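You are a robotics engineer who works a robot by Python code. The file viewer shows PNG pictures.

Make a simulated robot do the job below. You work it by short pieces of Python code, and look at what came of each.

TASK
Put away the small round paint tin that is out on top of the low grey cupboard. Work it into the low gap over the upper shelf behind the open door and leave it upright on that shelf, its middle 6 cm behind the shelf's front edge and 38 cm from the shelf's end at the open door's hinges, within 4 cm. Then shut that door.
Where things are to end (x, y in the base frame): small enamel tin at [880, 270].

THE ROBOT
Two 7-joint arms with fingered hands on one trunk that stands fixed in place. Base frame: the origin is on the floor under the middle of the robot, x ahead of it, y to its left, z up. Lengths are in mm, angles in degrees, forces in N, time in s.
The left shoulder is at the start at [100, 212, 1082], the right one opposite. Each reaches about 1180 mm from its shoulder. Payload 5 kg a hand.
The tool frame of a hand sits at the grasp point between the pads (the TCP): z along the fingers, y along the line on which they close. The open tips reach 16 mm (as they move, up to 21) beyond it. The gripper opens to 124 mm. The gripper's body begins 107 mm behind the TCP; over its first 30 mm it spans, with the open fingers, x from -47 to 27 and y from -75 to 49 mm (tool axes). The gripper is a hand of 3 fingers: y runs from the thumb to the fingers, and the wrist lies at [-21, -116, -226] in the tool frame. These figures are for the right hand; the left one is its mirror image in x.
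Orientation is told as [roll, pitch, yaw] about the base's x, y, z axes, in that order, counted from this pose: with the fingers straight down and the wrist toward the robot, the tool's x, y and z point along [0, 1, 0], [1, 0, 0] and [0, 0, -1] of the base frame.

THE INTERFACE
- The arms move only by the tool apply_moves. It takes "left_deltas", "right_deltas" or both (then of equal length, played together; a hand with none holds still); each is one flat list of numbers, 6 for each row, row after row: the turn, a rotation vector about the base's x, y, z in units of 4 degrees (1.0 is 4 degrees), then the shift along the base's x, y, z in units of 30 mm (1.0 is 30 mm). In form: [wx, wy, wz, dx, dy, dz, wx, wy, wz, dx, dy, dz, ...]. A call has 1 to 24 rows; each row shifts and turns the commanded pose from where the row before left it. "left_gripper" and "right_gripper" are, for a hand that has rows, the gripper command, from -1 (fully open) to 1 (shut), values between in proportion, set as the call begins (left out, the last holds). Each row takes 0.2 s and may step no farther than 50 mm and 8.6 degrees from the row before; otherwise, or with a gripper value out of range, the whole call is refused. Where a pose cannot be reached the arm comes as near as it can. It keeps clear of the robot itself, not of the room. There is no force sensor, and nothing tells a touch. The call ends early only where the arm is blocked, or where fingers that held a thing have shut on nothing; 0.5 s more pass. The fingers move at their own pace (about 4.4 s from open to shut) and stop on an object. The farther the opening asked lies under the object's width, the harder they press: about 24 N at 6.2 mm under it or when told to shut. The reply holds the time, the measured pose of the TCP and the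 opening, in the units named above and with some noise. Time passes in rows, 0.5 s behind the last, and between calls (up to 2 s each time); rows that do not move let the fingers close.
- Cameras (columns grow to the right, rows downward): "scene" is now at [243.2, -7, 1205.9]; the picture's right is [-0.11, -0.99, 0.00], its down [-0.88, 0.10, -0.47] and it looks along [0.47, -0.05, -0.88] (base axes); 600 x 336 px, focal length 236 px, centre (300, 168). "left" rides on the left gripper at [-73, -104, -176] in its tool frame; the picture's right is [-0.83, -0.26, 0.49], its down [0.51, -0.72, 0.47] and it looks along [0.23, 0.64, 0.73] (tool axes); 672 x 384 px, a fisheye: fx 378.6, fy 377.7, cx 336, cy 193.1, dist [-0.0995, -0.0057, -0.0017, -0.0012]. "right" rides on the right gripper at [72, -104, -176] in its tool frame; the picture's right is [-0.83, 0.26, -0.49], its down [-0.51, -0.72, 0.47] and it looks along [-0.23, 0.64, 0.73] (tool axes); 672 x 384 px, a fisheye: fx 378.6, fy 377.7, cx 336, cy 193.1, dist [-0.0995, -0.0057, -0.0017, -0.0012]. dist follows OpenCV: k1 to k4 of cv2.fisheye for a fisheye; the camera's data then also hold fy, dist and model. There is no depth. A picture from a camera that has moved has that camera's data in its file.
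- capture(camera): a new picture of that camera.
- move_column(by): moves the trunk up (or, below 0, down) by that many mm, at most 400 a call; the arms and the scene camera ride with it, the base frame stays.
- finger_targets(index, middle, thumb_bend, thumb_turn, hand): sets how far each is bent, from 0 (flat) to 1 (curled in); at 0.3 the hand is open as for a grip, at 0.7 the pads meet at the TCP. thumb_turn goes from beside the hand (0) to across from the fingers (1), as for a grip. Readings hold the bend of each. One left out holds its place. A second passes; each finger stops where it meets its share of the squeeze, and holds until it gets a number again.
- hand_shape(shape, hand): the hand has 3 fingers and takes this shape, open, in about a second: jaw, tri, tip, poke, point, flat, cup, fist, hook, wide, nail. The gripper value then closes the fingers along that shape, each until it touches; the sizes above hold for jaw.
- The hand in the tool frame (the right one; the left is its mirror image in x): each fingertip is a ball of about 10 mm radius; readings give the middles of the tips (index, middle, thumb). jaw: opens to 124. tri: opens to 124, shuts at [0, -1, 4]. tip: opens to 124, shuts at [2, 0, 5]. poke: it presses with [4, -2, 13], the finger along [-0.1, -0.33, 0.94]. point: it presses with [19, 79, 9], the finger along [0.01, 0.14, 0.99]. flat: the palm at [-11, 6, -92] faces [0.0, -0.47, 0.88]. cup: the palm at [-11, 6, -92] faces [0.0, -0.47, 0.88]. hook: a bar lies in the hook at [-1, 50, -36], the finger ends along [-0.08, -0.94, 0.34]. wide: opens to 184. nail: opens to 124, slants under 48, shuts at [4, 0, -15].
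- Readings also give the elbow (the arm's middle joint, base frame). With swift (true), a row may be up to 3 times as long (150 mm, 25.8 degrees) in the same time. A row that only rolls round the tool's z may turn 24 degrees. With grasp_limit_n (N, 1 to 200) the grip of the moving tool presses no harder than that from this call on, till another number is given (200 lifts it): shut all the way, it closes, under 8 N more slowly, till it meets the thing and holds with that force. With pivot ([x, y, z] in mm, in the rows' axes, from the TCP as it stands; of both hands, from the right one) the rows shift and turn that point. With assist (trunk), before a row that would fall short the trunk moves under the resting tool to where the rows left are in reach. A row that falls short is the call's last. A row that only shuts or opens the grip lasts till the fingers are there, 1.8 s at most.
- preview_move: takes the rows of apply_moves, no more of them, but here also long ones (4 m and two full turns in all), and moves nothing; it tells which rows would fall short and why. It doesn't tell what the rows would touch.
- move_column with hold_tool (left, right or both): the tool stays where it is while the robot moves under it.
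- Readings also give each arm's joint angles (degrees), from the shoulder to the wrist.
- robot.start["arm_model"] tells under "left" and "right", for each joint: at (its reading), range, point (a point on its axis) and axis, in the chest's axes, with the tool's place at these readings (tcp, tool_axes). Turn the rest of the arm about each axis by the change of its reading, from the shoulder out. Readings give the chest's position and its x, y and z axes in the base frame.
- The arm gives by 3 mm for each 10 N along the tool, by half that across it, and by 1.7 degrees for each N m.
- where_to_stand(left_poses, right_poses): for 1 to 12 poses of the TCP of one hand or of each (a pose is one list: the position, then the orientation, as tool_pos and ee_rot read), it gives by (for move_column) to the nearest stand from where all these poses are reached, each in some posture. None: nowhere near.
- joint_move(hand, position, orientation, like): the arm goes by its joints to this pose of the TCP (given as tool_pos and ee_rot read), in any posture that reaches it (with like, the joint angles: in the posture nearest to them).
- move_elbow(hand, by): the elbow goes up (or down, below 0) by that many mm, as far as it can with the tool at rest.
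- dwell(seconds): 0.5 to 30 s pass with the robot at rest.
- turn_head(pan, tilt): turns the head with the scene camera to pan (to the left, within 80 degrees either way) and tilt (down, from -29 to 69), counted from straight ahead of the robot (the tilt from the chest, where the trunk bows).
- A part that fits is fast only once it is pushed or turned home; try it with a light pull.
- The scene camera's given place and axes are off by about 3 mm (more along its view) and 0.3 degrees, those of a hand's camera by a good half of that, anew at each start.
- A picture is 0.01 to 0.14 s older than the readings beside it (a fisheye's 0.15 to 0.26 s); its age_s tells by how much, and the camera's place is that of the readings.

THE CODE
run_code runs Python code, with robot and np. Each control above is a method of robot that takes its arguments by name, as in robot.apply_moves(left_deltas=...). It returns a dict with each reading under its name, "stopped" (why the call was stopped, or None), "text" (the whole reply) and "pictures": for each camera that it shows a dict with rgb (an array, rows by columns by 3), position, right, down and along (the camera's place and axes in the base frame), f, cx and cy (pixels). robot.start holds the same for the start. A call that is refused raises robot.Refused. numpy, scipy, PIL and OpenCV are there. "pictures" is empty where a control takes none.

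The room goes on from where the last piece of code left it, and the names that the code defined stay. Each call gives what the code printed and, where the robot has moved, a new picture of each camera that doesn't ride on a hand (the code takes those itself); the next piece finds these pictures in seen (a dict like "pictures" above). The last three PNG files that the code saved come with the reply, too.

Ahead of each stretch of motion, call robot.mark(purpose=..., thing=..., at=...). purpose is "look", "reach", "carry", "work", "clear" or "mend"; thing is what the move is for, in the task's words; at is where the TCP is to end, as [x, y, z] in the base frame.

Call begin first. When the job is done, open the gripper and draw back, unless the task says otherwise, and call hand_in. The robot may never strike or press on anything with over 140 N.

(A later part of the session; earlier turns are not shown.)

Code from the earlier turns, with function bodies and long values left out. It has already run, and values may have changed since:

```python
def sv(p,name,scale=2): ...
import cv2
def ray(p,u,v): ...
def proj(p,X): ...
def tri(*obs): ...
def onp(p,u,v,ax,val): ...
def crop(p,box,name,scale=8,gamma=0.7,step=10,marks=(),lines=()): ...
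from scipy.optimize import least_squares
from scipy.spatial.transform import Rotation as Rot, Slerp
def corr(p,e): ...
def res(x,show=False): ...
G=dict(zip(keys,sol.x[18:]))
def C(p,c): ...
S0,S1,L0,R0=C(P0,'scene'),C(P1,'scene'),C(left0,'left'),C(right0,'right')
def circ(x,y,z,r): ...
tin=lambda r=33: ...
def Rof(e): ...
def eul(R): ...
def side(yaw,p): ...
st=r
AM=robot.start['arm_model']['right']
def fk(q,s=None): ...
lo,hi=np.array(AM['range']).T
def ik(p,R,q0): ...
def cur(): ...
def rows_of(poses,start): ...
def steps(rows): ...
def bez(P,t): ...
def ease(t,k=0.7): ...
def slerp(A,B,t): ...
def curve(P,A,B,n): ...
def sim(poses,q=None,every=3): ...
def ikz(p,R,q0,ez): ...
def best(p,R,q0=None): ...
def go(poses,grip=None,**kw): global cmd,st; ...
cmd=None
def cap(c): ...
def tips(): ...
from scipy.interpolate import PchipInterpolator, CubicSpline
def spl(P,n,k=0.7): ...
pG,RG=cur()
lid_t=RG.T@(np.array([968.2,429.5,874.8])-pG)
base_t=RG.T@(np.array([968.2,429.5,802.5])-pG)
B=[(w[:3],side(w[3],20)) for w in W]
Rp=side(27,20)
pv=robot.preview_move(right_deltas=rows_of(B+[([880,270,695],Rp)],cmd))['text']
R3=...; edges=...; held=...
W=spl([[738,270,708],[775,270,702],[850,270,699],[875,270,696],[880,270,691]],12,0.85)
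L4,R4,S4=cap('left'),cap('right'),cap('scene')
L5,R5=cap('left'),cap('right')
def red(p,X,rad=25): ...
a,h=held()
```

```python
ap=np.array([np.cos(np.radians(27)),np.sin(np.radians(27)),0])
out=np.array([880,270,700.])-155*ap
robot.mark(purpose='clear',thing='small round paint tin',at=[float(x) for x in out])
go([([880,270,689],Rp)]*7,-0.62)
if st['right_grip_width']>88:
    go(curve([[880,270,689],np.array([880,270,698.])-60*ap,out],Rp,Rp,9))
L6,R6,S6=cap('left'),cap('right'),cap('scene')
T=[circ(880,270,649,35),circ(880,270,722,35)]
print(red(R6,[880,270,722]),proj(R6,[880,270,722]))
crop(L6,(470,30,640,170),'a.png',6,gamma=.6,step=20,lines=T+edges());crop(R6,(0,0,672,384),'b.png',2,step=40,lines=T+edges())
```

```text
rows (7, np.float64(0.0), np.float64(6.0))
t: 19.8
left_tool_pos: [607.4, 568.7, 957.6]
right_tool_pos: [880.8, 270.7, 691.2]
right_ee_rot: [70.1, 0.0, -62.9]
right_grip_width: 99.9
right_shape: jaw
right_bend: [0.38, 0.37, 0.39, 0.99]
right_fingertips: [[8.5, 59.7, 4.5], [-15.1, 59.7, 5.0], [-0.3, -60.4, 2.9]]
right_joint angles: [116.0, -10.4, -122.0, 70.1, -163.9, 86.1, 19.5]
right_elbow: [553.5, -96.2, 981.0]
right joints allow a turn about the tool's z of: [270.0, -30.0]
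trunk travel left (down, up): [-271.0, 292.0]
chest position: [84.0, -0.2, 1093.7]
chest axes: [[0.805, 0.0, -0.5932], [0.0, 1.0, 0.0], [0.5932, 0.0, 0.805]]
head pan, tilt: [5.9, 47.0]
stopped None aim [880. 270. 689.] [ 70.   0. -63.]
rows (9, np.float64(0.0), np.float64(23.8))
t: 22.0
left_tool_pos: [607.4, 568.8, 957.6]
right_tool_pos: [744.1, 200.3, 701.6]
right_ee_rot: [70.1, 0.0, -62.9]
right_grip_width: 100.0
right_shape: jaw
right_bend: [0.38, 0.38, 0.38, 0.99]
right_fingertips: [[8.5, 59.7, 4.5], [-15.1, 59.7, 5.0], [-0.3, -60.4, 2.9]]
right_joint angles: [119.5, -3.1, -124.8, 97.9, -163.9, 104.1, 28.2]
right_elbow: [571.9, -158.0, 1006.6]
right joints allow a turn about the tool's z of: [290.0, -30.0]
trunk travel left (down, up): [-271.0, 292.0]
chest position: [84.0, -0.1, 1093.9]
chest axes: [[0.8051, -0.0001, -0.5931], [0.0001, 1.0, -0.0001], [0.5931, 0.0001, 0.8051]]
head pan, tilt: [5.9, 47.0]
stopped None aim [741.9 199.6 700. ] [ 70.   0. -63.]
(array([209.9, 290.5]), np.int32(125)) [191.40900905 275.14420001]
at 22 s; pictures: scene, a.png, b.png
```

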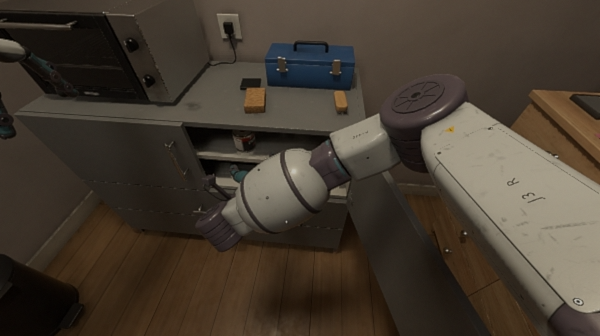

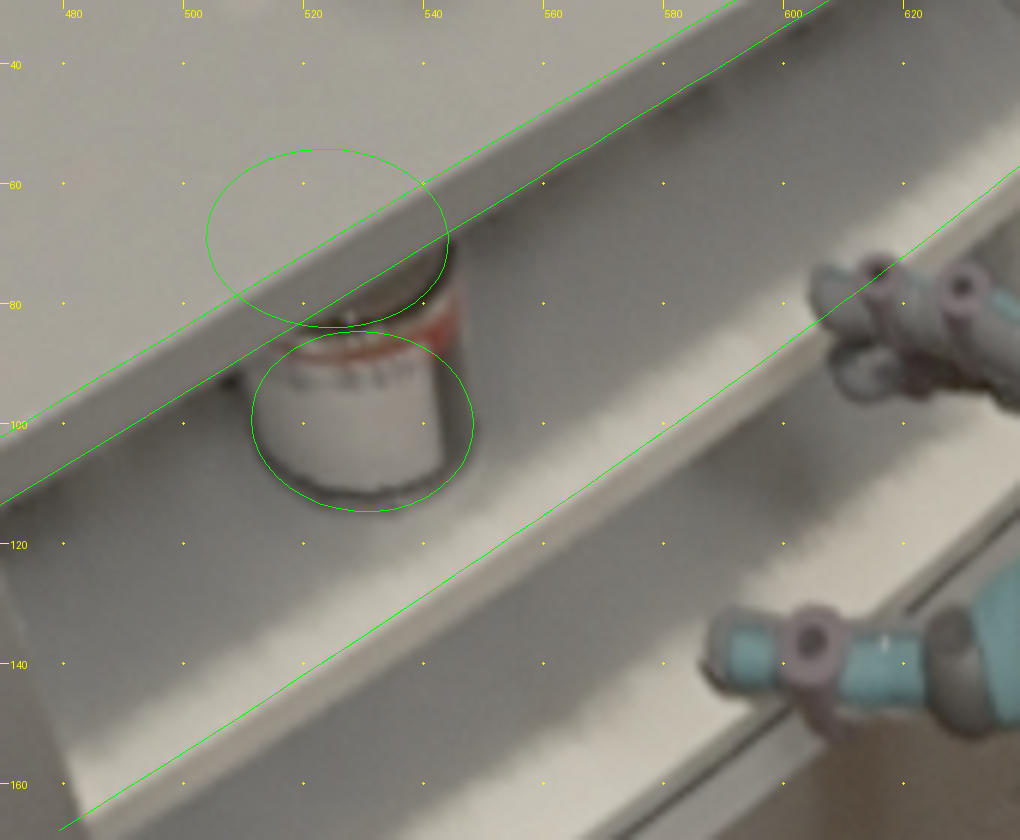

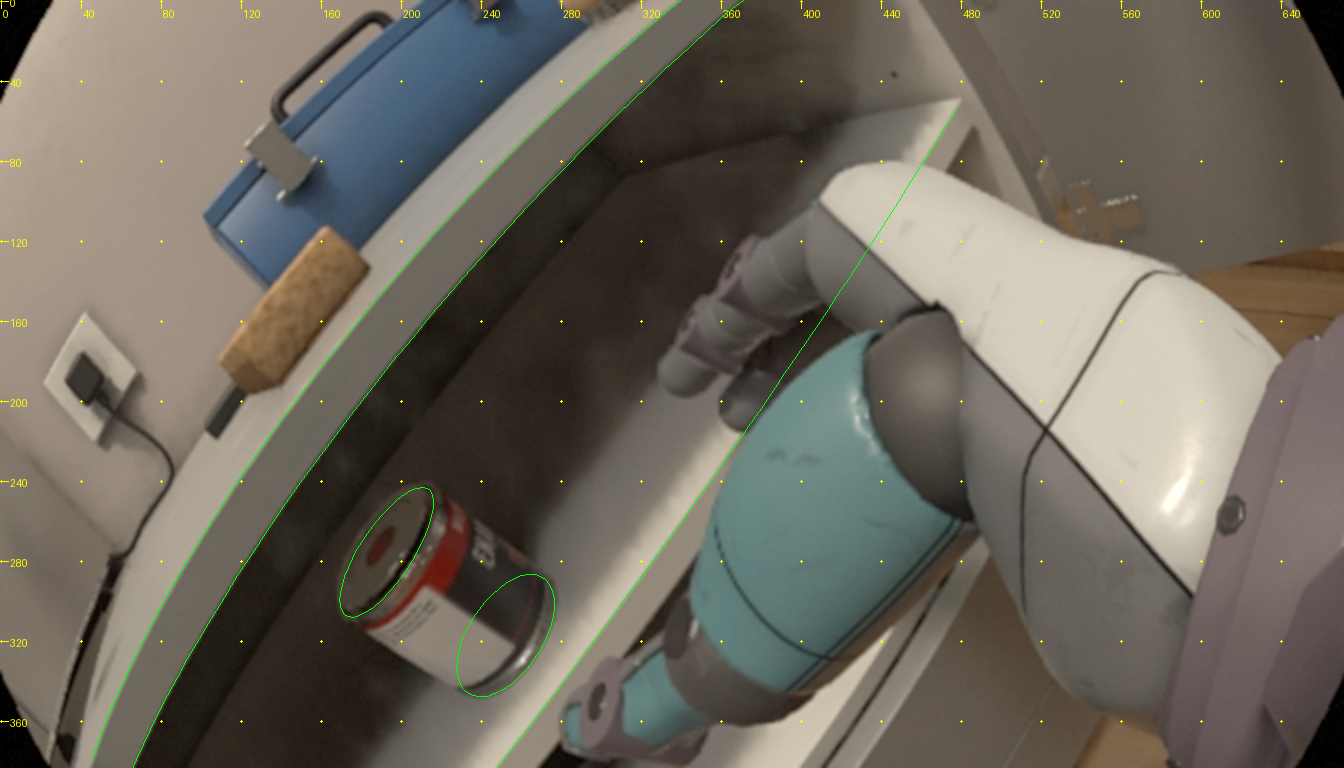

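```python
print('worktop far corner',[onp(S1,533.5,90,2,z) for z in (800,850,900)])
print('knobs',tri((S0,494.5,52),(S1,545.5,156.5)),tri((S0,463.5,89.5),(S1,512,188)))
print('drawer bottom far',[onp(S0,405,121,2,z) for z in (0,50,100)],'near',[onp(S0,447,285,2,z) for z in (0,50,100)])
for y in(-620,-660,-700): print(y,onp(S1,529,95,1,y),onp(S0,447,285,1,y),onp(S0,405,121,1,y))
print('feet',[onp(S0,340,311,2,z) for z in (100,300,485)])
H=np.array([786.,-127.,0])
U=lambda t:np.array([-np.sin(np.radians(t)),np.cos(np.radians(t)),0]);N=lambda t:np.array([-np.cos(np.radians(t)),-np.sin(np.radians(t)),0])
def push_R(yaw,tilt,roll=0): return Rof([roll,-tilt,yaw])
TIP=[np.array([9.7,71.4,4.4]),np.array([-16.5,71.5,4.5])]
def push_pose(th,rad,R,z=762,gap=0):
    t=min(TIP,key=lambda t:(R@t)@N(th));m=(TIP[0]+TIP[1])/2
    p=H+rad*U(th)+[0,0,z]-R@m
    return p+N(th)*(10+gap-(p+R@t-H)@N(th)),R
Ra=push_R(68,28)
pa,_=push_pose(108,300,Ra,gap=25);print(pa)
W=spl([list(cmd[0]),[715,140,790],[640,-50,895],[540,-200,905],[485,-300,860],pa+[0,-10,60],pa],24)
D=[(w,slerp(Rp,Ra,ease(min(1,(i+1)/19)))) for i,w in enumerate(W)]
print(steps(rows_of(D,cmd)))
q=sim(D,every=2)
Pu=[push_pose(th,300+(108-th)*0.3,push_R(68*th/108,28+7*(1-th/108))) for th in np.linspace(108,0,13)]
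q=sim(Pu,q,2)
```

```text
worktop far corner [array([1120.3, -741.9,  800. ]), array([1019.3, -653.9,  850. ]), array([ 918.3, -565.9,  900. ])]
knobs (array([ 837.1, -672.4,  735.8]), [3.2, 3.2]) (array([ 821.5, -652.7,  601.1]), [2.2, 2.2])
drawer bottom far [array([1162.6, -796.3,    0. ]), array([1124.6, -763.6,   50. ]), array([1086.6, -730.9,  100. ])] near [array([ 212.3, -683.5,   -0. ]), array([ 213.6, -655.5,   50. ]), array([ 214.9, -627.4,  100. ])]
-620 [ 982.2 -620.   851.7] [ 215.2 -620.   113.2] [ 957.7 -620.   269.4]
-660 [1028.2 -660.   827.8] [ 213.4 -660.    41.9] [1004.2 -660.   208.3]
-700 [1074.3 -700.   804. ] [ 211.6 -700.   -29.4] [1050.7 -700.   147.2]
feet [array([ 170.7, -162.2,  100. ]), array([ 183.8, -133.9,  300. ]), array([ 195.9, -107.7,  485. ])]
[ 486.51702343 -320.10744361  732.38537363]
(24, np.float64(8.9), np.float64(44.7))
0 [739. 194. 711.] q [ 122.   -3. -126.  101. -164.  104.   28.] elb [ 573. -162. 1021.] wr [491. 191. 766.] 0.0
2 [730. 174. 747.] q [ 130.   -2. -132.  108. -164.  102.   28.] elb [ 578. -170. 1088.] wr [481. 146. 793.] 0.0
4 [715. 141. 789.] q [ 144.   -5. -144.  118. -164.   97.   33.] elb [ 561. -148. 1199.] wr [472.  76. 827.] 0.0
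6 [696.  89. 832.] q [ 156.   -5. -147.  128. -164.   93.   27.] elb [ 528. -154. 1290.] wr [453.  26. 892.] 42.8
8 [670.  20. 873.] q [ 167.    1. -147.  139. -164.   85.   13.] elb [ 481. -204. 1373.] wr [427. -23. 972.] 103.5
10 [638. -54. 895.] q [  55.   50.  -28.  139. -153.   38. -121.] elb [ 231. -567.  788.] wr [ 471. -236.  957.] 0.0
12 [ 591. -127.  902.] q [  62.   77.  -36.  139. -129.   16. -138.] elb [ 183. -673.  978.] wr [ 461. -328.  988.] 0.1
14 [ 541. -198.  905.] q [  25.  116.  -13.  138. -120.  -21. -145.] elb [ 175. -645. 1273.] wr [ 445. -405. 1016.] 0.1
16 [ 497. -268.  884.] q [  29.  128.  -28.  135. -134.  -37. -144.] elb [ 169. -601. 1354.] wr [ 425. -474. 1016.] 0.0
18 [ 485. -314.  841.] q [  25.  128.  -31.  130. -141.  -42. -147.] elb [ 186. -602. 1347.] wr [ 427. -515.  986.] 0.0
20 [ 487. -330.  785.] q [  19.  122.  -30.  126. -144.  -41. -150.] elb [ 201. -628. 1297.] wr [ 428. -531.  929.] 0.0
22 [ 487. -325.  745.] q [  13.  117.  -26.  124. -146.  -38. -152.] elb [ 210. -645. 1256.] wr [ 428. -526.  890.] 0.0
23 [ 487. -320.  732.] q [  11.  115.  -24.  124. -146.  -37. -152.] elb [ 212. -650. 1241.] wr [ 428. -521.  877.] 0.0
0 [ 479. -296.  732.] q [  11.  114.  -23.  127. -145.  -33. -153.] elb [ 209. -654. 1233.] wr [ 421. -497.  877.] 0.0
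2 [ 442. -196.  731.] q [  72.   94.  -77.  142. -131.   -3. -172.] elb [ 107. -691. 1086.] wr [ 346. -385.  872.] 1.6
4 [438. -89. 730.] q [  21.   63.  -23.  144. -153.   21. -160.] elb [  69. -631.  851.] wr [ 338. -279.  828.] 45.0
6 [467.  15. 728.] q [  24.   27.  -27.  144. -164.   49. -172.] elb [  42. -416.  652.] wr [ 343. -147.  833.] 47.7
8 [527. 105. 727.] q [  33.   14.  -28.  139. -164.   60. -172.] elb [ 102. -314.  613.] wr [398. -94. 859.] 96.2
10 [613. 172. 726.] q [  41.    6.  -28.  126. -164.   57. -172.] elb [ 170. -244.  609.] wr [487. -44. 844.] 150.7
12 [715. 209. 725.] q [  49.    0.  -26.  111. -164.   51. -172.] elb [ 238. -197.  623.] wr [583. -11. 829.] 194.8
at 22 s; pictures: none, as the robot has not moved
```

```python
import time
AX=np.array(AM['axis']);AX/=np.linalg.norm(AX,axis=1)[:,None];PT=np.array(AM['point']);AT=np.array(AM['at'])
def fkb(Q):
    n=len(Q);Cx=np.array(st['chest axes']).T;c=np.array(st['chest position'])
    R=np.tile(np.eye(3),(n,1,1));t=np.zeros((n,3));pts=[]
    for i in range(7):
        pts.append((R@PT[i]+t)@Cx.T+c)
        Ri=Rot.from_rotvec(AX[i][None]*np.radians(Q[:,i]-AT[i])[:,None]).as_matrix()
        t=t+np.einsum('nij,nj->ni',R,PT[i]-Ri@PT[i]);R=R@Ri
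    return (R@np.array(AM['tcp'])+t)@Cx.T+c,Cx@R@np.array(AM['tool_axes']).T,np.stack(pts,1)
SPH=np.array([[9.7,71.4,4.4,10],[-16.5,71.5,4.5,10],[10,76,-18,14],[-17,76,-18,14],[10,76,-42,17],[-17,76,-42,17],[10,55,-80,25],[-17,55,-80,25],
 [0,-72,2,30],[0,-68,-22,34],[0,-50,-55,36],[-5,-25,-90,45],[-10,10,-110,55],[-12,-30,-140,60],[-21,-116,-226,100],[72,-104,-176,55]])
def sdbox(X,c,h):
    d=np.abs(X-c)-h;return np.linalg.norm(np.maximum(d,0),axis=-1)+np.minimum(d.max(-1),0)
def spheres(Q):
    p,R,pts=fkb(Q);X=p[:,None]+np.einsum('nij,kj->nki',R,SPH[:,:3])
    e,w,s_=pts[:,3],pts[:,5],pts[:,1]
    arm=np.stack([e,e+(w-e)*.3,e+(w-e)*.62,(e+s_)/2],1)
    return p,R,pts,np.concatenate([X,arm],1),np.r_[SPH[:,3],150,130,140,140]
def doorc(X,th):
    u=np.array([U(t) for t in th]);n=np.array([N(t) for t in th]);D=X-H
    return np.stack([np.einsum('nki,ni->nk',D,u),np.einsum('nki,ni->nk',D,n),D[...,2]],-1)
def clear(Q,th):
    p,R,pts,X,rad=spheres(Q);Y=doorc(X,th)
    return p,R,pts,Y,sdbox(Y,[273,-9,641],[274,9,158])-rad,sdbox(X,[1020,420,400],[216,550,403])-rad,sdbox(X,[700,-950,430],[560,325,430])-rad,sdbox(X[:,:-1],[100,0,900],[170,130,420])-rad[:-1]
nA,nP=10,10;TH=np.r_[[108]*nA,np.linspace(108,0,nP)];q0=np.array(st['right_joint angles'])
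def cost(x):
    Q=x.reshape(-1,7);p,R,pts,Y,dd,dc,dw,db=clear(Q,TH);QQ=np.vstack([q0,Q]);pp=np.vstack([cmd[0],p])
    o=[np.diff(QQ,axis=0).ravel()*0.35,np.diff(QQ,2,axis=0).ravel()*0.35,np.diff(pp,axis=0).ravel()*.06]
    o.append(np.maximum(0,12-np.minimum(Q-lo,hi-Q)).ravel()*1.0)
    m=np.zeros(len(Q));m[:nA]=28
    o+= [np.maximum(0,m[:,None]-dd).ravel(),np.maximum(0,10-dc).ravel(),np.maximum(0,10-dw).ravel(),np.maximum(0,-db).ravel()*.5]
    t=Y[nA:,:2];o.append((t[:,:,1].min(1)-10)*2)
    o.append(np.maximum(0,t[:,:,2].max(1)-765));o.append(np.maximum(0,740-t[:,:,2].min(1))*.3)
    r_=t[:,:,0].mean(1);o.append(np.maximum(0,270-r_)*.3);o.append(np.diff(r_)*.4)
    o.append(np.maximum(0,-620-pts[:,3,1])*.1)
    return np.concatenate(o)
res_=[]
for yaw0,til,ez in((60,15,1350),(90,20,1250),(30,20,1400)):
    t0=time.time();Qi=[];q=np.array([121,60,-60,125,-120,70,-100.])
    for th in TH[nA:]:
        q,e=ikz(*push_pose(th,280,push_R(yaw0*th/108,til)),q,ez-(108-th)*1.5);Qi.append(np.clip(q,lo,hi))
    Qa=[q0+(Qi[0]-q0)*(i+1)/(nA+1) for i in range(nA)]
    pA,RA,_=fkb(np.array(Qa));Wp=spl([list(cmd[0]),[715,140,800],[620,-80,900],[520,-260,890],[495,-310,770]],nA,0)
    Qa=[ik(w,R,q)[0] for w,R,q in zip(Wp,RA,Qa)]
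    s_=least_squares(cost,np.array(Qa+Qi).ravel(),max_nfev=80);res_.append(s_);print(yaw0,s_.cost,time.time()-t0)
Q=min(res_,key=lambda s:s.cost).x.reshape(-1,7)
def show(Q,TH):
    p,R,pts,Y,dd,dc,dw,db=clear(Q,TH)
    for i in range(len(Q)):print(round(TH[i]),p[i].round(),eul(R[i]).round(),'q',Q[i].round(),'elb',pts[i,3].round(),'wr',pts[i,5].round(),'tip',Y[i,0].round(),Y[i,1,1].round(),'clr',dd[i,2:].min().round(),dd[i,2:].argmin()+2,dc[i].min().round(),dw[i].min().round(),db[i].min().round())
show(Q,TH)
```

```text
60 1023.2351999374986 6.20147705078125
90 621.1402908427067 6.641744136810303
30 837.8514117992008 6.5031702518463135
108 [743. 157. 713.] [ 47.  -8. -62.] q [ 127.    0. -122.  102. -145.  102.    9.] elb [ 579. -182. 1065.] wr [521. 191. 833.] tip [ -68. -216.  727.] -211.0 clr 93.0 17 10.0 338.0 133.0
108 [735. 106. 737.] [ 26. -10. -57.] q [ 134.    4. -120.  105. -128.   99.  -10.] elb [ 578. -215. 1127.] wr [556. 169. 907.] tip [ -52. -172.  750.] -164.0 clr 127.0 5 12.0 339.0 154.0
108 [720.  55. 769.] [  7.  -6. -52.] q [ 140.    9. -118.  106. -112.   95.  -28.] elb [ 567. -258. 1181.] wr [596. 135. 977.] tip [ -27. -129.  774.] -120.0 clr 85.0 5 19.0 335.0 174.0
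108 [699.   5. 806.] [ -6.   4. -49.] q [ 146.   16. -118.  106.  -97.   91.  -46.] elb [ 548. -309. 1224.] wr [ 637.   84. 1040.] tip [  5. -91. 796.] -81.0 clr 48.0 3 34.0 328.0 181.0
108 [678. -40. 845.] [-14.  17. -47.] q [ 151.   23. -118.  105.  -84.   88.  -64.] elb [ 520. -368. 1252.] wr [ 673.   16. 1093.] tip [ 40. -59. 818.] -47.0 clr 35.0 3 57.0 315.0 191.0
108 [660. -87. 878.] [-16.  31. -44.] q [ 154.   31. -120.  105.  -72.   85.  -80.] elb [ 485. -432. 1264.] wr [ 701.  -70. 1129.] tip [ 74. -30. 835.] -15.0 clr 38.0 2 80.0 296.0 210.0
108 [ 642. -139.  892.] [-12.  45. -40.] q [ 156.   40. -123.  104.  -63.   82.  -95.] elb [ 446. -496. 1254.] wr [ 719. -169. 1133.] tip [109.   1. 837.] 18.0 clr 38.0 2 101.0 265.0 242.0
108 [ 622. -189.  887.] [ -1.  57. -31.] q [ 156.   49. -127.  104.  -55.   79. -108.] elb [ 404. -552. 1229.] wr [ 722. -268. 1107.] tip [145.  28. 824.] 46.0 clr 41.0 2 131.0 226.0 272.0
108 [ 592. -223.  862.] [ 18.  66. -14.] q [ 154.   56. -130.  104.  -48.   76. -119.] elb [ 367. -594. 1195.] wr [ 706. -346. 1054.] tip [185.  38. 797.] 55.0 clr 41.0 2 161.0 169.0 274.0
108 [ 559. -246.  835.] [46. 69. 10.] q [ 151.   63. -133.  105.  -42.   73. -129.] elb [ 330. -625. 1162.] wr [ 677. -406.  994.] tip [222.  38. 770.] 53.0 clr 42.0 2 196.0 100.0 258.0
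108 [ 518. -241.  812.] [73. 67. 33.] q [ 148.   68. -135.  109.  -35.   68. -137.] elb [ 301. -644. 1134.] wr [ 635. -430.  936.] tip [257.  10. 749.] 23.0 clr 15.0 2 224.0 49.0 226.0
96 [ 499. -197.  809.] [87. 59. 42.] q [ 145.   69. -135.  113.  -28.   59. -143.] elb [ 293. -650. 1118.] wr [ 599. -411.  904.] tip [259.  10. 753.] 24.0 clr 12.0 2 219.0 36.0 189.0
84 [ 490. -145.  806.] [94. 54. 40.] q [ 141.   69. -136.  119.  -21.   46. -148.] elb [ 295. -649. 1107.] wr [ 561. -379.  879.] tip [261.  10. 755.] 24.0 clr 10.0 2 215.0 38.0 161.0
72 [492. -88. 805.] [96. 51. 34.] q [ 138.   67. -135.  124.  -15.   31. -152.] elb [ 314. -641. 1102.] wr [ 529. -332.  868.] tip [262.  10. 756.] 24.0 clr 9.0 2 209.0 58.0 154.0
60 [506. -30. 805.] [92. 49. 24.] q [ 137.   61. -134.  129.   -8.   15. -155.] elb [ 352. -620. 1103.] wr [ 509. -275.  873.] tip [263.  10. 757.] 25.0 clr 7.0 2 202.0 75.0 162.0
48 [530.  25. 804.] [85. 47. 13.] q [ 136.   54. -131.  131.   -3.   -1. -157.] elb [ 402. -584. 1108.] wr [ 502. -214.  886.] tip [265.  10. 758.] 27.0 clr 5.0 2 183.0 102.0 147.0
36 [563.  74. 801.] [78. 43.  2.] q [ 135.   46. -128.  131.    2.  -16. -158.] elb [ 451. -537. 1114.] wr [ 505. -154.  898.] tip [267.  10. 759.] 27.0 clr 3.0 2 154.0 119.0 134.0
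24 [606. 115. 797.] [73. 38. -7.] q [ 134.   38. -125.  128.    5.  -28. -158.] elb [ 492. -486. 1116.] wr [515. -98. 903.] tip [268.  10. 760.] 27.0 clr 0.0 2 113.0 141.0 123.0
12 [656. 145. 794.] [ 71.  33. -16.] q [ 133.   32. -123.  124.    7.  -39. -158.] elb [ 522. -439. 1114.] wr [532. -49. 903.] tip [270.  10. 762.] 26.0 clr -1.0 2 67.0 165.0 127.0
0 [711. 163. 792.] [ 70.  28. -23.] q [ 132.   26. -121.  119.    9.  -47. -157.] elb [ 542. -398. 1108.] wr [555.  -8. 897.] tip [270.  11. 765.] 25.0 clr -2.0 2 16.0 186.0 141.0
at 22 s; pictures: none, as the robot has not moved
```

```python
def cost2(x):
    Q=x.reshape(-1,7)
    return np.r_[cost(x),np.maximum(0,32-Q[:,5])*2]
res2=[]
for s0 in (res_[0],res_[2]):
    s_=least_squares(cost2,s0.x,max_nfev=200);res2.append(s_);print(s_.cost);show(s_.x.reshape(-1,7),TH)
```

```text
892.2028036136139
108 [742. 147. 724.] [ 57.  16. -70.] q [ 120.    9. -112.  107. -151.   98.   25.] elb [ 574. -253. 1017.] wr [525. 157. 856.] tip [ -54. -204.  709.] -210.0 clr 47.0 17 20.0 254.0 134.0
108 [730.  92. 760.] [ 45.  31. -79.] q [ 120.   22. -101.  115. -137.   91.   22.] elb [ 554. -355. 1023.] wr [555.  81. 943.] tip [ -17. -161.  726.] -173.0 clr 58.0 18 42.0 166.0 145.0
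108 [712.  33. 804.] [ 33.  45. -89.] q [ 118.   34.  -90.  121. -124.   84.   19.] elb [ 511. -453. 1023.] wr [ 573.  -14. 1011.] tip [  26. -124.  754.] -140.0 clr 58.0 6 71.0 87.0 144.0
108 [688. -27. 852.] [  18.   58. -104.] q [ 115.   47.  -80.  126. -110.   77.   16.] elb [ 445. -539. 1020.] wr [ 573. -117. 1061.] tip [ 73. -88. 791.] -107.0 clr 28.0 4 105.0 32.0 154.0
108 [662. -91. 900.] [  -3.   67. -127.] q [110.  60. -70. 130. -98.  70.  13.] elb [ 363. -608. 1019.] wr [ 557. -217. 1094.] tip [120. -51. 832.] -72.0 clr 28.0 2 141.0 10.0 178.0
108 [ 636. -157.  918.] [ -36.   69. -164.] q [100.  72. -59. 132. -86.  63.  10.] elb [ 270. -656. 1019.] wr [ 532. -307. 1096.] tip [169. -13. 848.] -35.0 clr 37.0 2 181.0 9.0 210.0
108 [ 611. -201.  905.] [-61.  62. 167.] q [ 83.  80. -45. 132. -75.  55.   7.] elb [ 196. -678. 1026.] wr [ 511. -370. 1067.] tip [210.   5. 837.] -16.0 clr 28.0 2 212.0 16.0 237.0
108 [ 587. -252.  887.] [-65.  54. 156.] q [ 63.  90. -32. 132. -64.  48.   5.] elb [ 135. -690. 1080.] wr [ 485. -420. 1049.] tip [253.  36. 823.] 15.0 clr 32.0 3 235.0 70.0 244.0
108 [ 570. -288.  868.] [-58.  48. 155.] q [ 43. 102. -19. 132. -53.  41.   2.] elb [ 124. -682. 1173.] wr [ 474. -442. 1046.] tip [286.  60. 808.] 39.0 clr 39.0 3 254.0 112.0 246.0
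108 [ 571. -289.  837.] [-51.  41. 157.] q [ 23. 112.  -6. 130. -43.  35.   0.] elb [ 175. -657. 1245.] wr [ 493. -433. 1032.] tip [292.  59. 783.] 38.0 clr 29.0 3 238.0 119.0 244.0
108 [ 579. -262.  796.] [-49.  33. 156.] q [  6. 118.   4. 127. -33.  32.  -1.] elb [ 247. -631. 1262.] wr [ 522. -408.  997.] tip [281.  30. 749.] 10.0 clr 0.0 3 202.0 127.0 233.0
96 [ 570. -209.  776.] [-49.  22. 154.] q [ -5. 123.  13. 126. -22.  32.  -1.] elb [ 302. -610. 1256.] wr [ 542. -370.  971.] tip [278.  29. 740.] 10.0 clr 5.0 3 174.0 134.0 204.0
84 [ 569. -157.  764.] [-49.  11. 150.] q [-15. 126.  21. 124. -10.  32.  -1.] elb [ 349. -591. 1237.] wr [ 562. -334.  946.] tip [276.  27. 740.] 10.0 clr 8.0 3 153.0 136.0 193.0
72 [ 576. -106.  753.] [-49.   0. 145.] q [-24. 129.  29. 121.   2.  32.  -1.] elb [ 389. -573. 1208.] wr [ 581. -300.  917.] tip [275.  27. 742.] 10.0 clr 11.0 3 138.0 137.0 198.0
60 [591. -58. 741.] [-48. -11. 138.] q [-33. 132.  36. 117.  13.  32.  -0.] elb [ 422. -556. 1171.] wr [ 600. -269.  884.] tip [274.  27. 745.] 10.0 clr 12.0 3 129.0 141.0 219.0
48 [612. -15. 730.] [-44. -22. 130.] q [-42. 134.  43. 113.  25.  32.   1.] elb [ 447. -540. 1129.] wr [ 616. -240.  850.] tip [274.  28. 748.] 10.0 clr 11.0 8 118.0 125.0 220.0
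36 [638.  22. 721.] [-38. -33. 120.] q [-49. 136.  49. 109.  36.  32.   2.] elb [ 465. -523. 1088.] wr [ 631. -213.  818.] tip [273.  30. 751.] 10.0 clr 7.0 8 93.0 100.0 219.0
24 [671.  52. 715.] [-30. -41. 107.] q [-54. 139.  53. 105.  47.  32.   3.] elb [ 480. -504. 1056.] wr [ 647. -189.  794.] tip [270.  32. 755.] 10.0 clr 7.0 8 68.0 81.0 221.0
12 [709.  72. 713.] [-20. -46.  94.] q [-57. 142.  56. 101.  57.  32.   4.] elb [ 494. -483. 1042.] wr [ 668. -169.  783.] tip [267.  34. 759.] 10.0 clr 5.0 3 42.0 81.0 228.0
0 [751.  84. 713.] [-10. -48.  80.] q [-58. 145.  57.  96.  67.  31.   5.] elb [ 505. -465. 1033.] wr [ 691. -155.  777.] tip [263.  35. 762.] 10.0 clr -0.0 14 17.0 86.0 238.0
816.6973570347296
108 [744. 149. 727.] [ 58.  15. -69.] q [ 120.    9. -113.  107. -152.   98.   25.] elb [ 574. -252. 1017.] wr [524. 158. 854.] tip [ -58. -205.  714.] -210.0 clr 46.0 17 17.0 255.0 133.0
108 [736.  96. 765.] [ 48.  29. -76.] q [ 120.   21. -101.  115. -140.   92.   21.] elb [ 555. -351. 1023.] wr [551.  85. 940.] tip [ -27. -163.  734.] -173.0 clr 58.0 18 33.0 169.0 143.0
108 [721.  39. 811.] [ 39.  43. -82.] q [ 118.   33.  -91.  121. -129.   85.   17.] elb [ 515. -446. 1022.] wr [ 567.   -6. 1008.] tip [  10. -123.  764.] -138.0 clr 61.0 6 56.0 92.0 141.0
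108 [702. -21. 860.] [ 31.  55. -90.] q [ 115.   46.  -81.  126. -117.   79.   13.] elb [ 453. -530. 1020.] wr [ 568. -104. 1060.] tip [ 50. -83. 802.] -101.0 clr 28.0 4 82.0 36.0 148.0
108 [683. -95. 901.] [  22.   65. -101.] q [ 111.   59.  -71.  130. -106.   72.   10.] elb [ 371. -603. 1018.] wr [ 555. -206. 1091.] tip [ 93. -31. 836.] -51.0 clr 28.0 2 111.0 10.0 173.0
108 [ 661. -166.  924.] [   4.   73. -122.] q [102.  70. -59. 132. -96.  65.   6.] elb [ 280. -652. 1019.] wr [ 532. -297. 1100.] tip [138.  17. 854.] -4.0 clr 44.0 3 153.0 9.0 205.0
108 [ 639. -212.  911.] [ -30.   75. -160.] q [ 85.  78. -46. 132. -87.  58.   3.] elb [ 208. -675. 1020.] wr [ 514. -359. 1077.] tip [176.  42. 840.] 20.0 clr 41.0 3 189.0 10.0 232.0
108 [ 617. -256.  894.] [-48.  71. 178.] q [ 65.  87. -31. 132. -79.  50.  -1.] elb [ 150. -688. 1055.] wr [ 491. -406. 1056.] tip [214.  69. 823.] 46.0 clr 50.0 3 229.0 45.0 254.0
108 [ 596. -288.  877.] [ -43.   67. -180.] q [ 44.  97. -16. 133. -72.  43.  -3.] elb [ 128. -688. 1137.] wr [ 476. -427. 1054.] tip [250.  92. 808.] 69.0 clr 66.0 3 246.0 106.0 262.0
108 [ 584. -277.  855.] [ -34.   62. -169.] q [ 23. 108.  -1. 133. -67.  38.  -6.] elb [ 169. -666. 1219.] wr [ 485. -407. 1050.] tip [264.  82. 787.] 59.0 clr 55.0 3 229.0 141.0 247.0
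108 [ 572. -225.  823.] [ -34.   57. -163.] q [  6. 116.  12. 133. -63.  34.  -8.] elb [ 240. -639. 1250.] wr [ 503. -360. 1027.] tip [265.  32. 757.] 10.0 clr 8.0 3 195.0 158.0 221.0
96 [ 558. -164.  806.] [ -37.   55. -159.] q [ -7. 121.  23. 133. -61.  34.  -9.] elb [ 301. -615. 1248.] wr [ 516. -308. 1011.] tip [261.  27. 742.] 10.0 clr 13.0 3 186.0 174.0 198.0
84 [ 554. -102.  804.] [ -40.   56. -154.] q [-17. 125.  34. 132. -61.  33. -10.] elb [ 350. -593. 1232.] wr [ 529. -258. 1004.] tip [258.  20. 740.] 10.0 clr 17.0 3 192.0 193.0 179.0
72 [560. -42. 811.] [ -44.   60. -152.] q [-26. 128.  44. 131. -62.  32. -12.] elb [ 391. -572. 1208.] wr [ 543. -212.  999.] tip [257.  12. 744.] 10.0 clr 19.0 3 177.0 198.0 167.0
60 [575.   6. 816.] [ -47.   65. -150.] q [-34. 131.  54. 128. -64.  32. -14.] elb [ 422. -555. 1176.] wr [ 562. -176.  993.] tip [257.  10. 747.] 16.0 clr 18.0 2 151.0 174.0 165.0
48 [599.  48. 823.] [ -50.   70. -150.] q [-41. 133.  62. 124. -67.  32. -16.] elb [ 446. -539. 1141.] wr [ 583. -147.  986.] tip [258.  10. 752.] 23.0 clr 15.0 2 133.0 144.0 169.0
36 [631.  82. 830.] [ -53.   76. -151.] q [-48. 136.  70. 120. -70.  32. -18.] elb [ 465. -523. 1106.] wr [ 609. -123.  980.] tip [258.  10. 759.] 28.0 clr 12.0 2 118.0 116.0 179.0
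24 [671. 108. 834.] [ -52.   81. -149.] q [-53. 138.  76. 115. -74.  32. -20.] elb [ 480. -505. 1075.] wr [ 637. -104.  972.] tip [259.  10. 762.] 32.0 clr 8.0 2 103.0 97.0 192.0
12 [715. 125. 836.] [ -26.   86. -124.] q [-56. 141.  79. 109. -78.  32. -21.] elb [ 494. -484. 1060.] wr [668. -87. 968.] tip [259.  10. 765.] 35.0 clr 4.0 2 63.0 94.0 209.0
0 [763. 134. 837.] [ 31.  86. -69.] q [-57. 144.  80. 103. -81.  31. -22.] elb [ 507. -465. 1051.] wr [701. -76. 966.] tip [259.  10. 766.] 36.0 clr -0.0 2 18.0 100.0 229.0
at 22 s; pictures: none, as the robot has not moved
```

```python
real_st=st
def fake(dx,dz,pitch):
    s=dict(real_st);s['chest position']=[84+dx,0,1094+dz];s['chest axes']=Rot.from_euler('y',pitch,degrees=True).as_matrix().T.tolist();return s
def swivel(p,R,angs=(20,45,70,95)):
    sh=fk(AT)[2][1];w=p+R@[-21,-116,-226];d=(w-sh);L=np.linalg.norm(d);d/=L
    dn=np.array([0,0,-1.]);dn-=d*(dn@d);dn/=np.linalg.norm(dn);rt=np.cross(dn,d)
    if rt[1]>0:rt=-rt
    a=(480**2-443**2+L*L)/(2*L);rr=np.sqrt(480**2-a*a);o=[]
    for an in angs:
        e=sh+a*d+rr*(dn*np.cos(np.radians(an))+rt*np.sin(np.radians(an)))
        def f(q):
            x,b,pts=fk(q);return np.r_[x-p,300*Rot.from_matrix(b@R.T).as_rotvec(),0.05*(pts[3]-e)]
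        s_=least_squares(f,[60,40,-50,110,-140,50,-60],bounds=([-180,-30,-180,0,-400,0,-400],[220,150,180,170,400,170,400]))
        o.append((an,s_.x.round().astype(int).tolist(),fk(s_.x)[2][3].round().astype(int).tolist()))
    return o
st=fake(-40,230,25)
for nm,cands in dict(down=[(108,push_R(30,5)),(80,push_R(25,8)),(45,push_R(15,15)),(0,push_R(0,30))],
                     yawed=[(108,push_R(68,20)),(80,push_R(50,20)),(45,push_R(28,24)),(0,push_R(0,30))],
                     side=[(108,side(80,55)),(80,side(70,55)),(45,side(55,55)),(0,side(35,55))]).items():
    print(nm)
    for th,R in cands:
        p=push_pose(th,290,R)[0] if nm!='side' else H+290*U(th)+20*N(th)+[0,0,760]
        for o in swivel(p,R,(30,60,90)):print('  ',th,o)
st=real_st
```

```text
down
   108 (30, [2, 17, 11, 128, -139, 69, -209], [-86, -359, 884])
   108 (60, [-1, 43, -3, 128, -141, 51, -184], [-58, -536, 983])
   108 (90, [11, 68, -28, 128, -155, 35, -150], [47, -649, 1119])
   80 (30, [2, 27, -17, 134, -168, 57, -174], [-76, -419, 906])
   80 (60, [18, 50, -41, 134, -178, 53, -139], [50, -565, 991])
   80 (90, [62, 61, -93, 134, -189, 55, -104], [218, -615, 1107])
   45 (30, [31, 27, -57, 122, -199, 67, -128], [130, -398, 879])
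   45 (60, [59, 34, -88, 122, -195, 75, -101], [296, -452, 973])
   45 (90, [88, 28, -119, 122, -188, 81, -74], [442, -412, 1101])
   0 (30, [48, 6, -62, 86, -220, 64, -105], [266, -231, 882])
   0 (60, [67, 11, -87, 86, -205, 75, -86], [383, -272, 964])
   0 (90, [87, 8, -113, 86, -188, 81, -65], [477, -245, 1077])
yawed
   108 (30, [13, 20, 18, 106, -102, 86, -255], [6, -384, 871])
   108 (60, [9, 42, 0, 106, -85, 61, -254], [1, -535, 966])
   108 (90, [18, 65, -26, 106, -62, 37, -263], [67, -638, 1096])
   80 (30, [1, 19, 0, 123, -122, 56, -230], [-89, -367, 888])
   80 (60, [6, 44, -18, 123, -125, 33, -209], [-23, -536, 972])
   80 (90, [32, 65, -57, 123, -166, 15, -151], [110, -631, 1088])
   45 (30, [23, 29, -47, 120, -195, 43, -142], [71, -419, 883])
   45 (60, [50, 40, -79, 120, -205, 52, -107], [231, -494, 966])
   45 (90, [81, 37, -116, 120, -207, 64, -79], [389, -472, 1080])
   0 (30, [48, 6, -62, 86, -220, 64, -105], [266, -231, 882])
   0 (60, [67, 11, -87, 86, -205, 75, -86], [383, -272, 964])
   0 (90, [87, 8, -113, 86, -188, 81, -65], [477, -245, 1077])
side
   108 (30, [5, 18, 9, 121, -137, 57, -160], [-63, -363, 878])
   108 (60, [4, 43, -8, 121, -143, 40, -133], [-29, -534, 972])
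   108 (90, [21, 66, -39, 121, -168, 27, -88], [77, -640, 1100])
   80 (30, [6, 27, -20, 128, -176, 52, -113], [-44, -416, 895])
   80 (60, [24, 49, -46, 128, -187, 53, -77], [82, -553, 979])
   80 (90, [65, 58, -95, 128, -195, 58, -44], [245, -596, 1095])
   45 (30, [35, 22, -56, 116, -200, 76, -71], [163, -367, 873])
   45 (60, [61, 31, -85, 116, -191, 83, -45], [317, -426, 970])
   45 (90, [88, 26, -116, 116, -179, 85, -19], [452, -394, 1103])
   0 (30, [55, 1, -57, 80, -202, 83, -56], [321, -186, 913])
   0 (60, [73, 7, -82, 80, -181, 86, -37], [420, -235, 997])
   0 (90, [91, 5, -108, 80, -160, 83, -17], [497, -223, 1113])
at 22 s; pictures: none, as the robot has not moved
```

```python
def tipR(yaw,fwd,left):
    return Rot.from_euler('z',yaw,degrees=True).as_matrix()@Rot.from_euler('y',-fwd,degrees=True).as_matrix()@Rot.from_euler('x',left,degrees=True).as_matrix()@side(0,90)
print(tipR(0,20,20).round(2))
for dx,dz,pit in((-40,200,26),(0,0,36.4)):
  st=fake(dx,dz,pit);print('dz',dz)
  for nm,cands in dict(a=[(108,tipR(10,0,10)),(80,tipR(10,3,10)),(45,tipR(10,12,10)),(0,tipR(10,28,5))],
                     b=[(108,tipR(25,0,20)),(80,tipR(25,3,20)),(45,tipR(25,12,12)),(0,tipR(25,28,0))]).items():
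    print(nm)
    for th,R in cands:
        p=H+290*U(th)+25*N(th)+[0,0,765]
        for o in swivel(p,R,(30,60,90)):print('  ',th,o)
st=real_st
```

```text
[[ 0.94  0.12  0.32]
 [-0.   -0.94  0.34]
 [ 0.34 -0.32 -0.88]]
dz 200
a
   108 (30, [32, 25, -23, 122, -182, 124, -79], [138, -398, 850])
   108 (60, [50, 45, -50, 122, -153, 118, -48], [228, -530, 967])
   108 (90, [87, 53, -95, 122, -132, 101, -26], [338, -571, 1128])
   80 (30, [40, 21, -44, 122, -180, 129, -60], [196, -361, 850])
   80 (60, [64, 35, -72, 122, -148, 121, -28], [325, -457, 967])
   80 (90, [95, 35, -106, 122, -127, 103, -6], [441, -459, 1128])
   45 (30, [52, 9, -58, 107, -182, 125, -47], [287, -254, 864])
   45 (60, [74, 17, -82, 107, -150, 118, -18], [413, -316, 976])
   45 (90, [98, 15, -108, 107, -126, 102, 1], [507, -301, 1128])
   0 (30, [63, -7, -57, 73, -195, 104, -44], [364, -126, 922])
   0 (60, [79, 0, -81, 73, -166, 104, -25], [448, -173, 1004])
   0 (90, [96, -1, -105, 73, -140, 95, -8], [508, -166, 1115])
b
   108 (30, [29, 25, -16, 123, -171, 116, -94], [119, -406, 850])
   108 (60, [44, 48, -41, 123, -148, 106, -67], [192, -549, 970])
   108 (90, [83, 59, -89, 123, -132, 89, -46], [294, -603, 1133])
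   80 (30, [36, 24, -36, 125, -172, 119, -75], [166, -383, 849])
   80 (60, [59, 40, -64, 125, -148, 109, -47], [285, -495, 969])
   80 (90, [93, 43, -103, 125, -131, 91, -26], [403, -512, 1131])
   45 (30, [50, 12, -56, 111, -182, 117, -61], [271, -279, 859])
   45 (60, [73, 21, -81, 111, -154, 112, -34], [400, -346, 973])
   45 (90, [98, 19, -108, 111, -133, 96, -13], [499, -333, 1129])
   0 (30, [61, -4, -57, 78, -198, 98, -55], [351, -149, 907])
   0 (60, [78, 3, -81, 78, -172, 100, -36], [442, -197, 993])
   0 (90, [96, 1, -106, 78, -147, 93, -17], [508, -189, 1110])
dz 0
a
   108 (30, [57, 25, -20, 139, -175, 153, -83], [288, -401, 683])
   108 (60, [75, 48, -45, 139, -128, 138, -38], [333, -549, 833])
   108 (90, [117, 58, -92, 139, -110, 112, -21], [379, -600, 1037])
   80 (30, [65, 16, -41, 138, -171, 159, -60], [345, -319, 684])
   80 (60, [88, 32, -64, 138, -120, 141, -12], [440, -441, 833])
   80 (90, [120, 37, -96, 138, -103, 114, 1], [500, -472, 1036])
   45 (30, [73, 2, -53, 122, -178, 150, -51], [400, -203, 708])
   45 (60, [95, 14, -73, 122, -130, 138, -9], [510, -293, 846])
   45 (90, [121, 16, -97, 122, -107, 114, 7], [567, -311, 1035])
   0 (30, [80, -8, -53, 92, -195, 125, -54], [442, -117, 759])
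   0 (60, [99, 1, -74, 92, -159, 124, -27], [529, -189, 869])
   0 (90, [119, 3, -97, 92, -129, 111, -7], [575, -203, 1018])
b
   108 (30, [55, 27, -13, 139, -156, 145, -88], [270, -424, 687])
   108 (60, [69, 52, -35, 139, -125, 126, -57], [292, -577, 837])
   108 (90, [116, 66, -90, 139, -111, 100, -42], [326, -633, 1042])
   80 (30, [62, 20, -33, 141, -155, 149, -67], [327, -354, 684])
   80 (60, [84, 39, -57, 141, -122, 129, -34], [404, -489, 835])
   80 (90, [120, 46, -95, 141, -108, 102, -20], [457, -529, 1041])
   45 (30, [71, 5, -52, 126, -177, 143, -64], [391, -227, 701])
   45 (60, [94, 17, -72, 126, -136, 132, -26], [501, -323, 842])
   45 (90, [121, 20, -97, 126, -114, 109, -8], [559, -342, 1035])
   0 (30, [78, -6, -53, 96, -197, 119, -66], [432, -137, 744])
   0 (60, [97, 4, -74, 96, -165, 120, -40], [524, -211, 858])
   0 (90, [119, 6, -97, 96, -136, 108, -18], [575, -223, 1014])
at 22 s; pictures: none, as the robot has not moved
```

```python
robot.mark(purpose='reach',thing='open door',at=[528,-285,762])
M=curve([cmd[0],[715,180,703],[690,120,715]],Rp,side(35,40),7)
pv=robot.preview_move(right_deltas=rows_of(M,cmd))['text'];print(pv)
if pv.startswith('every row'):
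    go(M,0.85)
    st=robot.move_column(by=200);print(st['text'],st['stopped']);cmd=None
    print(fk(st['right_joint angles'])[0])
```

```text
every row is in reach
right fingertips at the last pose, as now bent (base frame): [[733.0, 77.0, 720.0], [721.0, 68.0, 702.0], [658.0, 172.0, 714.0]]
rows (7, np.float64(4.1), np.float64(19.6))
t: 23.9
left_tool_pos: [607.4, 568.6, 957.5]
right_tool_pos: [691.5, 121.0, 717.1]
right_ee_rot: [50.4, 0.1, -54.7]
right_grip_width: 17.2
right_shape: jaw
right_bend: [0.7, 0.68, 0.63, 1.0]
right_fingertips: [[8.5, 11.0, 4.4], [-14.1, 13.7, 3.5], [0.9, -17.4, 1.4]]
right_joint angles: [127.3, 9.3, -123.1, 116.8, -153.8, 97.2, 14.4]
right_elbow: [577.0, -259.7, 1069.2]
right joints allow a turn about the tool's z of: [270.0, -30.0]
trunk travel left (down, up): [-271.0, 292.0]
chest position: [85.2, -0.5, 1095.2]
chest axes: [[0.8054, 0.0, -0.5927], [0.0, 1.0, 0.0001], [0.5927, -0.0001, 0.8054]]
head pan, tilt: [5.9, 47.0]
stopped None aim [690. 120. 715.] [ 50.   0. -55.]
t: 27.0
left_tool_pos: [609.0, 569.1, 1156.8]
left_ee_rot: [0.0, 0.2, -0.2]
left_grip_width: 123.9
left_shape: jaw
left_bend: [0.3, 0.3, 0.3, 0.97]
left_fingertips: [[-9.7, 71.1, 3.4], [16.2, 70.7, 4.7], [0.3, -72.2, 1.8]]
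left_joint angles: [34.7, 72.2, 16.4, 110.7, 71.5, -86.4, 14.7]
left_elbow: [122.0, 671.0, 1154.8]
right_tool_pos: [690.8, 120.3, 914.9]
right_ee_rot: [49.9, 0.0, -55.0]
right_grip_width: 10.0
right_shape: jaw
right_bend: [0.67, 0.67, 0.67, 1.0]
right_fingertips: [[9.1, 14.6, 4.9], [-15.9, 15.4, 5.3], [0.2, -15.4, 4.0]]
right_joint angles: [108.5, 13.4, -116.2, 112.5, -158.6, 96.0, 4.7]
right_elbow: [531.6, -290.8, 1224.2]
trunk travel left (down, up): [-471.0, 92.0]
chest position: [44.0, -0.0, 1289.7]
chest axes: [[0.918, -0.0001, -0.3965], [0.0, 1.0, -0.0001], [0.3965, 0.0001, 0.918]]
head pan, tilt: [5.9, 47.0] None
[691.34471495 121.17135479 915.72250688]
at 27 s; pictures: scene
```

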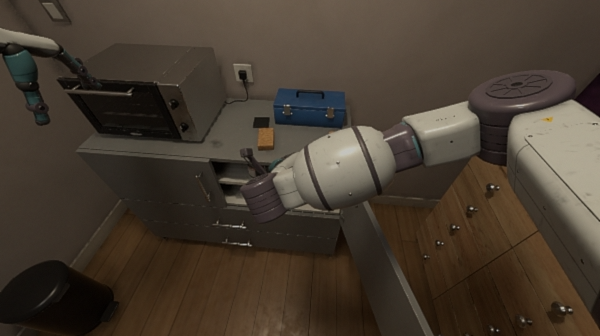

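```python
TIP=[np.array(t) for t in st['right_fingertips']]
SPH=np.array([[*TIP[0],10],[*TIP[1],10],[*TIP[2],10],[10,29,-13,13],[-17,29,-13,13],[10,47,-33,14],[-17,47,-33,14],[10,55,-75,20],[-17,55,-75,20],
 [0,-24,-17,14],[0,-24,-52,18],[-5,-15,-85,26],[-10,10,-110,40],[-12,-35,-140,45],[-21,-116,-226,70],[72,-104,-176,25]])
Ra,Rb=tipR(35,5,24),side(20,50)
def push_pose(th,gap=0,rad=315,z=762):
    R=slerp(Ra,Rb,np.clip(1-th/108,0,1));p=H+rad*U(th)+[0,0,z]
    return p+N(th)*(10+gap-min((R@t)@N(th) for t in TIP)),R
pa,_=push_pose(108,gap=22);p0,Rs=cur()
W=spl([p0,[610,-60,895],[535,-215,868],pa+N(108)*18+[0,0,70],pa+N(108)*14+[0,0,25],pa],18)
D=[(w,slerp(Rs,Ra,ease(min(1,(i+1)/15)))) for i,w in enumerate(W)]
Pu=[push_pose(th) for th in np.linspace(108,0,10)]
print(pa,steps(rows_of(D,cur())))
q=np.array(st['right_joint angles']);Q=[]
for p,R in D+Pu:
    q,e=ik(p,R,q);Q.append(q)
    if e>1:print('err',e)
Q=np.array(Q);TH=np.r_[[108]*len(D),np.linspace(108,0,10)]
p,R,pts,Y,dd,dc,dw,db=clear(Q,TH)
for i in range(len(Q)):print(round(TH[i]),p[i].round(),Q[i].round(),pts[i,3].round(),'tips',dd[i,:3].round(),'rest',dd[i,3:].min().round(),dd[i,3:].argmin()+3,dc[i].min().round(),dw[i].min().round())
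print(robot.preview_move(right_deltas=rows_of(D[1::2]+Pu,cur()))['text'])
S7,R7=cap('scene'),cap('right')
def doorl(th): return [[H+r*U(th)+k*N(th)+[0,0,z] for r in np.linspace(0,547,30)] for k,z in((0,798),(-18,798),(-18,484))]
crop(S7,(300,170,500,336),'a.png',5,step=20,lines=doorl(108));crop(R7,(0,0,672,384),'b.png',2,step=40,lines=doorl(108))
```

```text
[ 500.94145381 -269.04141817  762.        ] (18, np.float64(4.6), np.float64(42.8))
108 [686. 109. 914.] [ 109.   15. -116.  114. -158.   96.    4.] [ 530. -304. 1229.] tips [246. 232. 267.] rest 203.0 8 139.0 339.0
108 [679.  92. 913.] [ 109.   17. -116.  116. -156.   94.    3.] [ 527. -322. 1234.] tips [233. 219. 254.] rest 193.0 8 144.0 331.0
108 [669.  71. 911.] [ 110.   20. -116.  119. -154.   93.    2.] [ 521. -347. 1241.] tips [216. 203. 237.] rest 179.0 6 151.0 322.0
108 [658.  45. 908.] [ 111.   24. -117.  121. -152.   90.   -1.] [ 512. -375. 1249.] tips [196. 183. 218.] rest 161.0 6 157.0 313.0
108 [645.  16. 905.] [ 112.   28. -117.  124. -150.   88.   -3.] [ 500. -406. 1258.] tips [174. 161. 196.] rest 142.0 6 165.0 304.0
108 [630. -16. 901.] [ 114.   32. -118.  127. -147.   85.   -6.] [ 484. -440. 1268.] tips [151. 138. 172.] rest 123.0 6 174.0 298.0
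108 [615. -50. 896.] [ 115.   37. -119.  129. -144.   82.  -11.] [ 464. -474. 1277.] tips [127. 114. 147.] rest 106.0 6 185.0 294.0
108 [598. -85. 892.] [ 117.   42. -120.  131. -141.   78.  -15.] [ 440. -508. 1286.] tips [104.  91. 123.] rest 88.0 4 195.0 292.0
108 [ 580. -120.  887.] [ 118.   47. -122.  132. -137.   75.  -21.] [ 412. -540. 1294.] tips [ 83.  72. 101.] rest 74.0 4 207.0 292.0
108 [ 563. -156.  881.] [ 120.   52. -124.  133. -134.   73.  -27.] [ 383. -569. 1299.] tips [68. 58. 82.] rest 67.0 4 225.0 291.0
108 [ 546. -190.  874.] [ 121.   56. -126.  133. -131.   71.  -33.] [ 352. -593. 1302.] tips [58. 52. 67.] rest 64.0 4 245.0 282.0
108 [ 531. -223.  866.] [ 123.   60. -128.  133. -128.   69.  -40.] [ 323. -614. 1302.] tips [53. 51. 59.] rest 68.0 4 267.0 264.0
108 [ 517. -261.  853.] [ 123.   65. -130.  132. -127.   68.  -46.] [ 288. -635. 1298.] tips [60. 63. 54.] rest 71.0 9 294.0 240.0
108 [ 507. -285.  837.] [ 123.   67. -131.  131. -126.   66.  -50.] [ 272. -643. 1294.] tips [68. 74. 54.] rest 67.0 9 311.0 222.0
108 [ 506. -285.  814.] [ 121.   66. -132.  129. -126.   65.  -50.] [ 284. -637. 1288.] tips [62. 70. 42.] rest 51.0 9 311.0 210.0
108 [ 505. -283.  789.] [ 118.   64. -132.  127. -129.   63.  -48.] [ 296. -631. 1278.] tips [59. 67. 36.] rest 36.0 9 309.0 197.0
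108 [ 503. -276.  772.] [ 116.   63. -132.  126. -130.   62.  -46.] [ 307. -624. 1270.] tips [52. 60. 30.] rest 27.0 9 306.0 190.0
108 [ 501. -269.  762.] [ 115.   61. -132.  126. -132.   62.  -45.] [ 316. -618. 1264.] tips [45. 53. 22.] rest 19.0 9 303.0 188.0
108 [ 494. -248.  762.] [ 114.   59. -132.  127. -132.   64.  -41.] [ 331. -609. 1260.] tips [23. 31.  0.] rest -3.0 9 296.0 198.0
96 [ 475. -184.  762.] [ 109.   52. -129.  132. -140.   72.  -26.] [ 375. -573. 1233.] tips [20. 32.  0.] rest -3.0 9 288.0 218.0
84 [ 470. -117.  762.] [ 104.   43. -125.  132. -144.   81.  -14.] [ 425. -515. 1200.] tips [16. 31.  0.] rest -2.0 9 282.0 208.0
72 [480. -50. 762.] [ 100.   33. -122.  130. -144.   88.   -5.] [ 466. -444. 1169.] tips [12. 30.  0.] rest -1.0 9 275.0 208.0
60 [504.  14. 762.] [  98.   24. -118.  124. -144.   94.   -0.] [ 493. -374. 1146.] tips [ 7. 27.  0.] rest 0.0 9 259.0 231.0
48 [541.  71. 762.] [  97.   16. -116.  116. -143.   97.    2.] [ 507. -312. 1133.] tips [ 2. 23.  0.] rest 3.0 9 228.0 266.0
36 [586. 117. 762.] [  96.   10. -115.  107. -144.   98.    3.] [ 514. -261. 1128.] tips [ 0. 22.  4.] rest 7.0 3 186.0 302.0
24 [639. 152. 762.] [  96.    5. -114.   98. -145.   98.    2.] [ 516. -218. 1125.] tips [ 0. 21.  9.] rest 5.0 3 138.0 336.0
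12 [698. 176. 762.] [  96.    0. -114.   87. -147.   96.    1.] [ 514. -181. 1124.] tips [ 0. 20. 13.] rest 4.0 3 81.0 367.0
0 [761. 188. 762.] [  95.   -4. -114.   76. -149.   92.    0.] [ 510. -149. 1122.] tips [ 0. 17. 17.] rest 2.0 3 18.0 393.0
every row is in reach
right fingertips at the last pose, as now bent (base frame): [[776.0, 179.0, 765.0], [758.0, 171.0, 749.0], [759.0, 204.0, 760.0]]
at 27 s; pictures: scene, a.png, b.png
```

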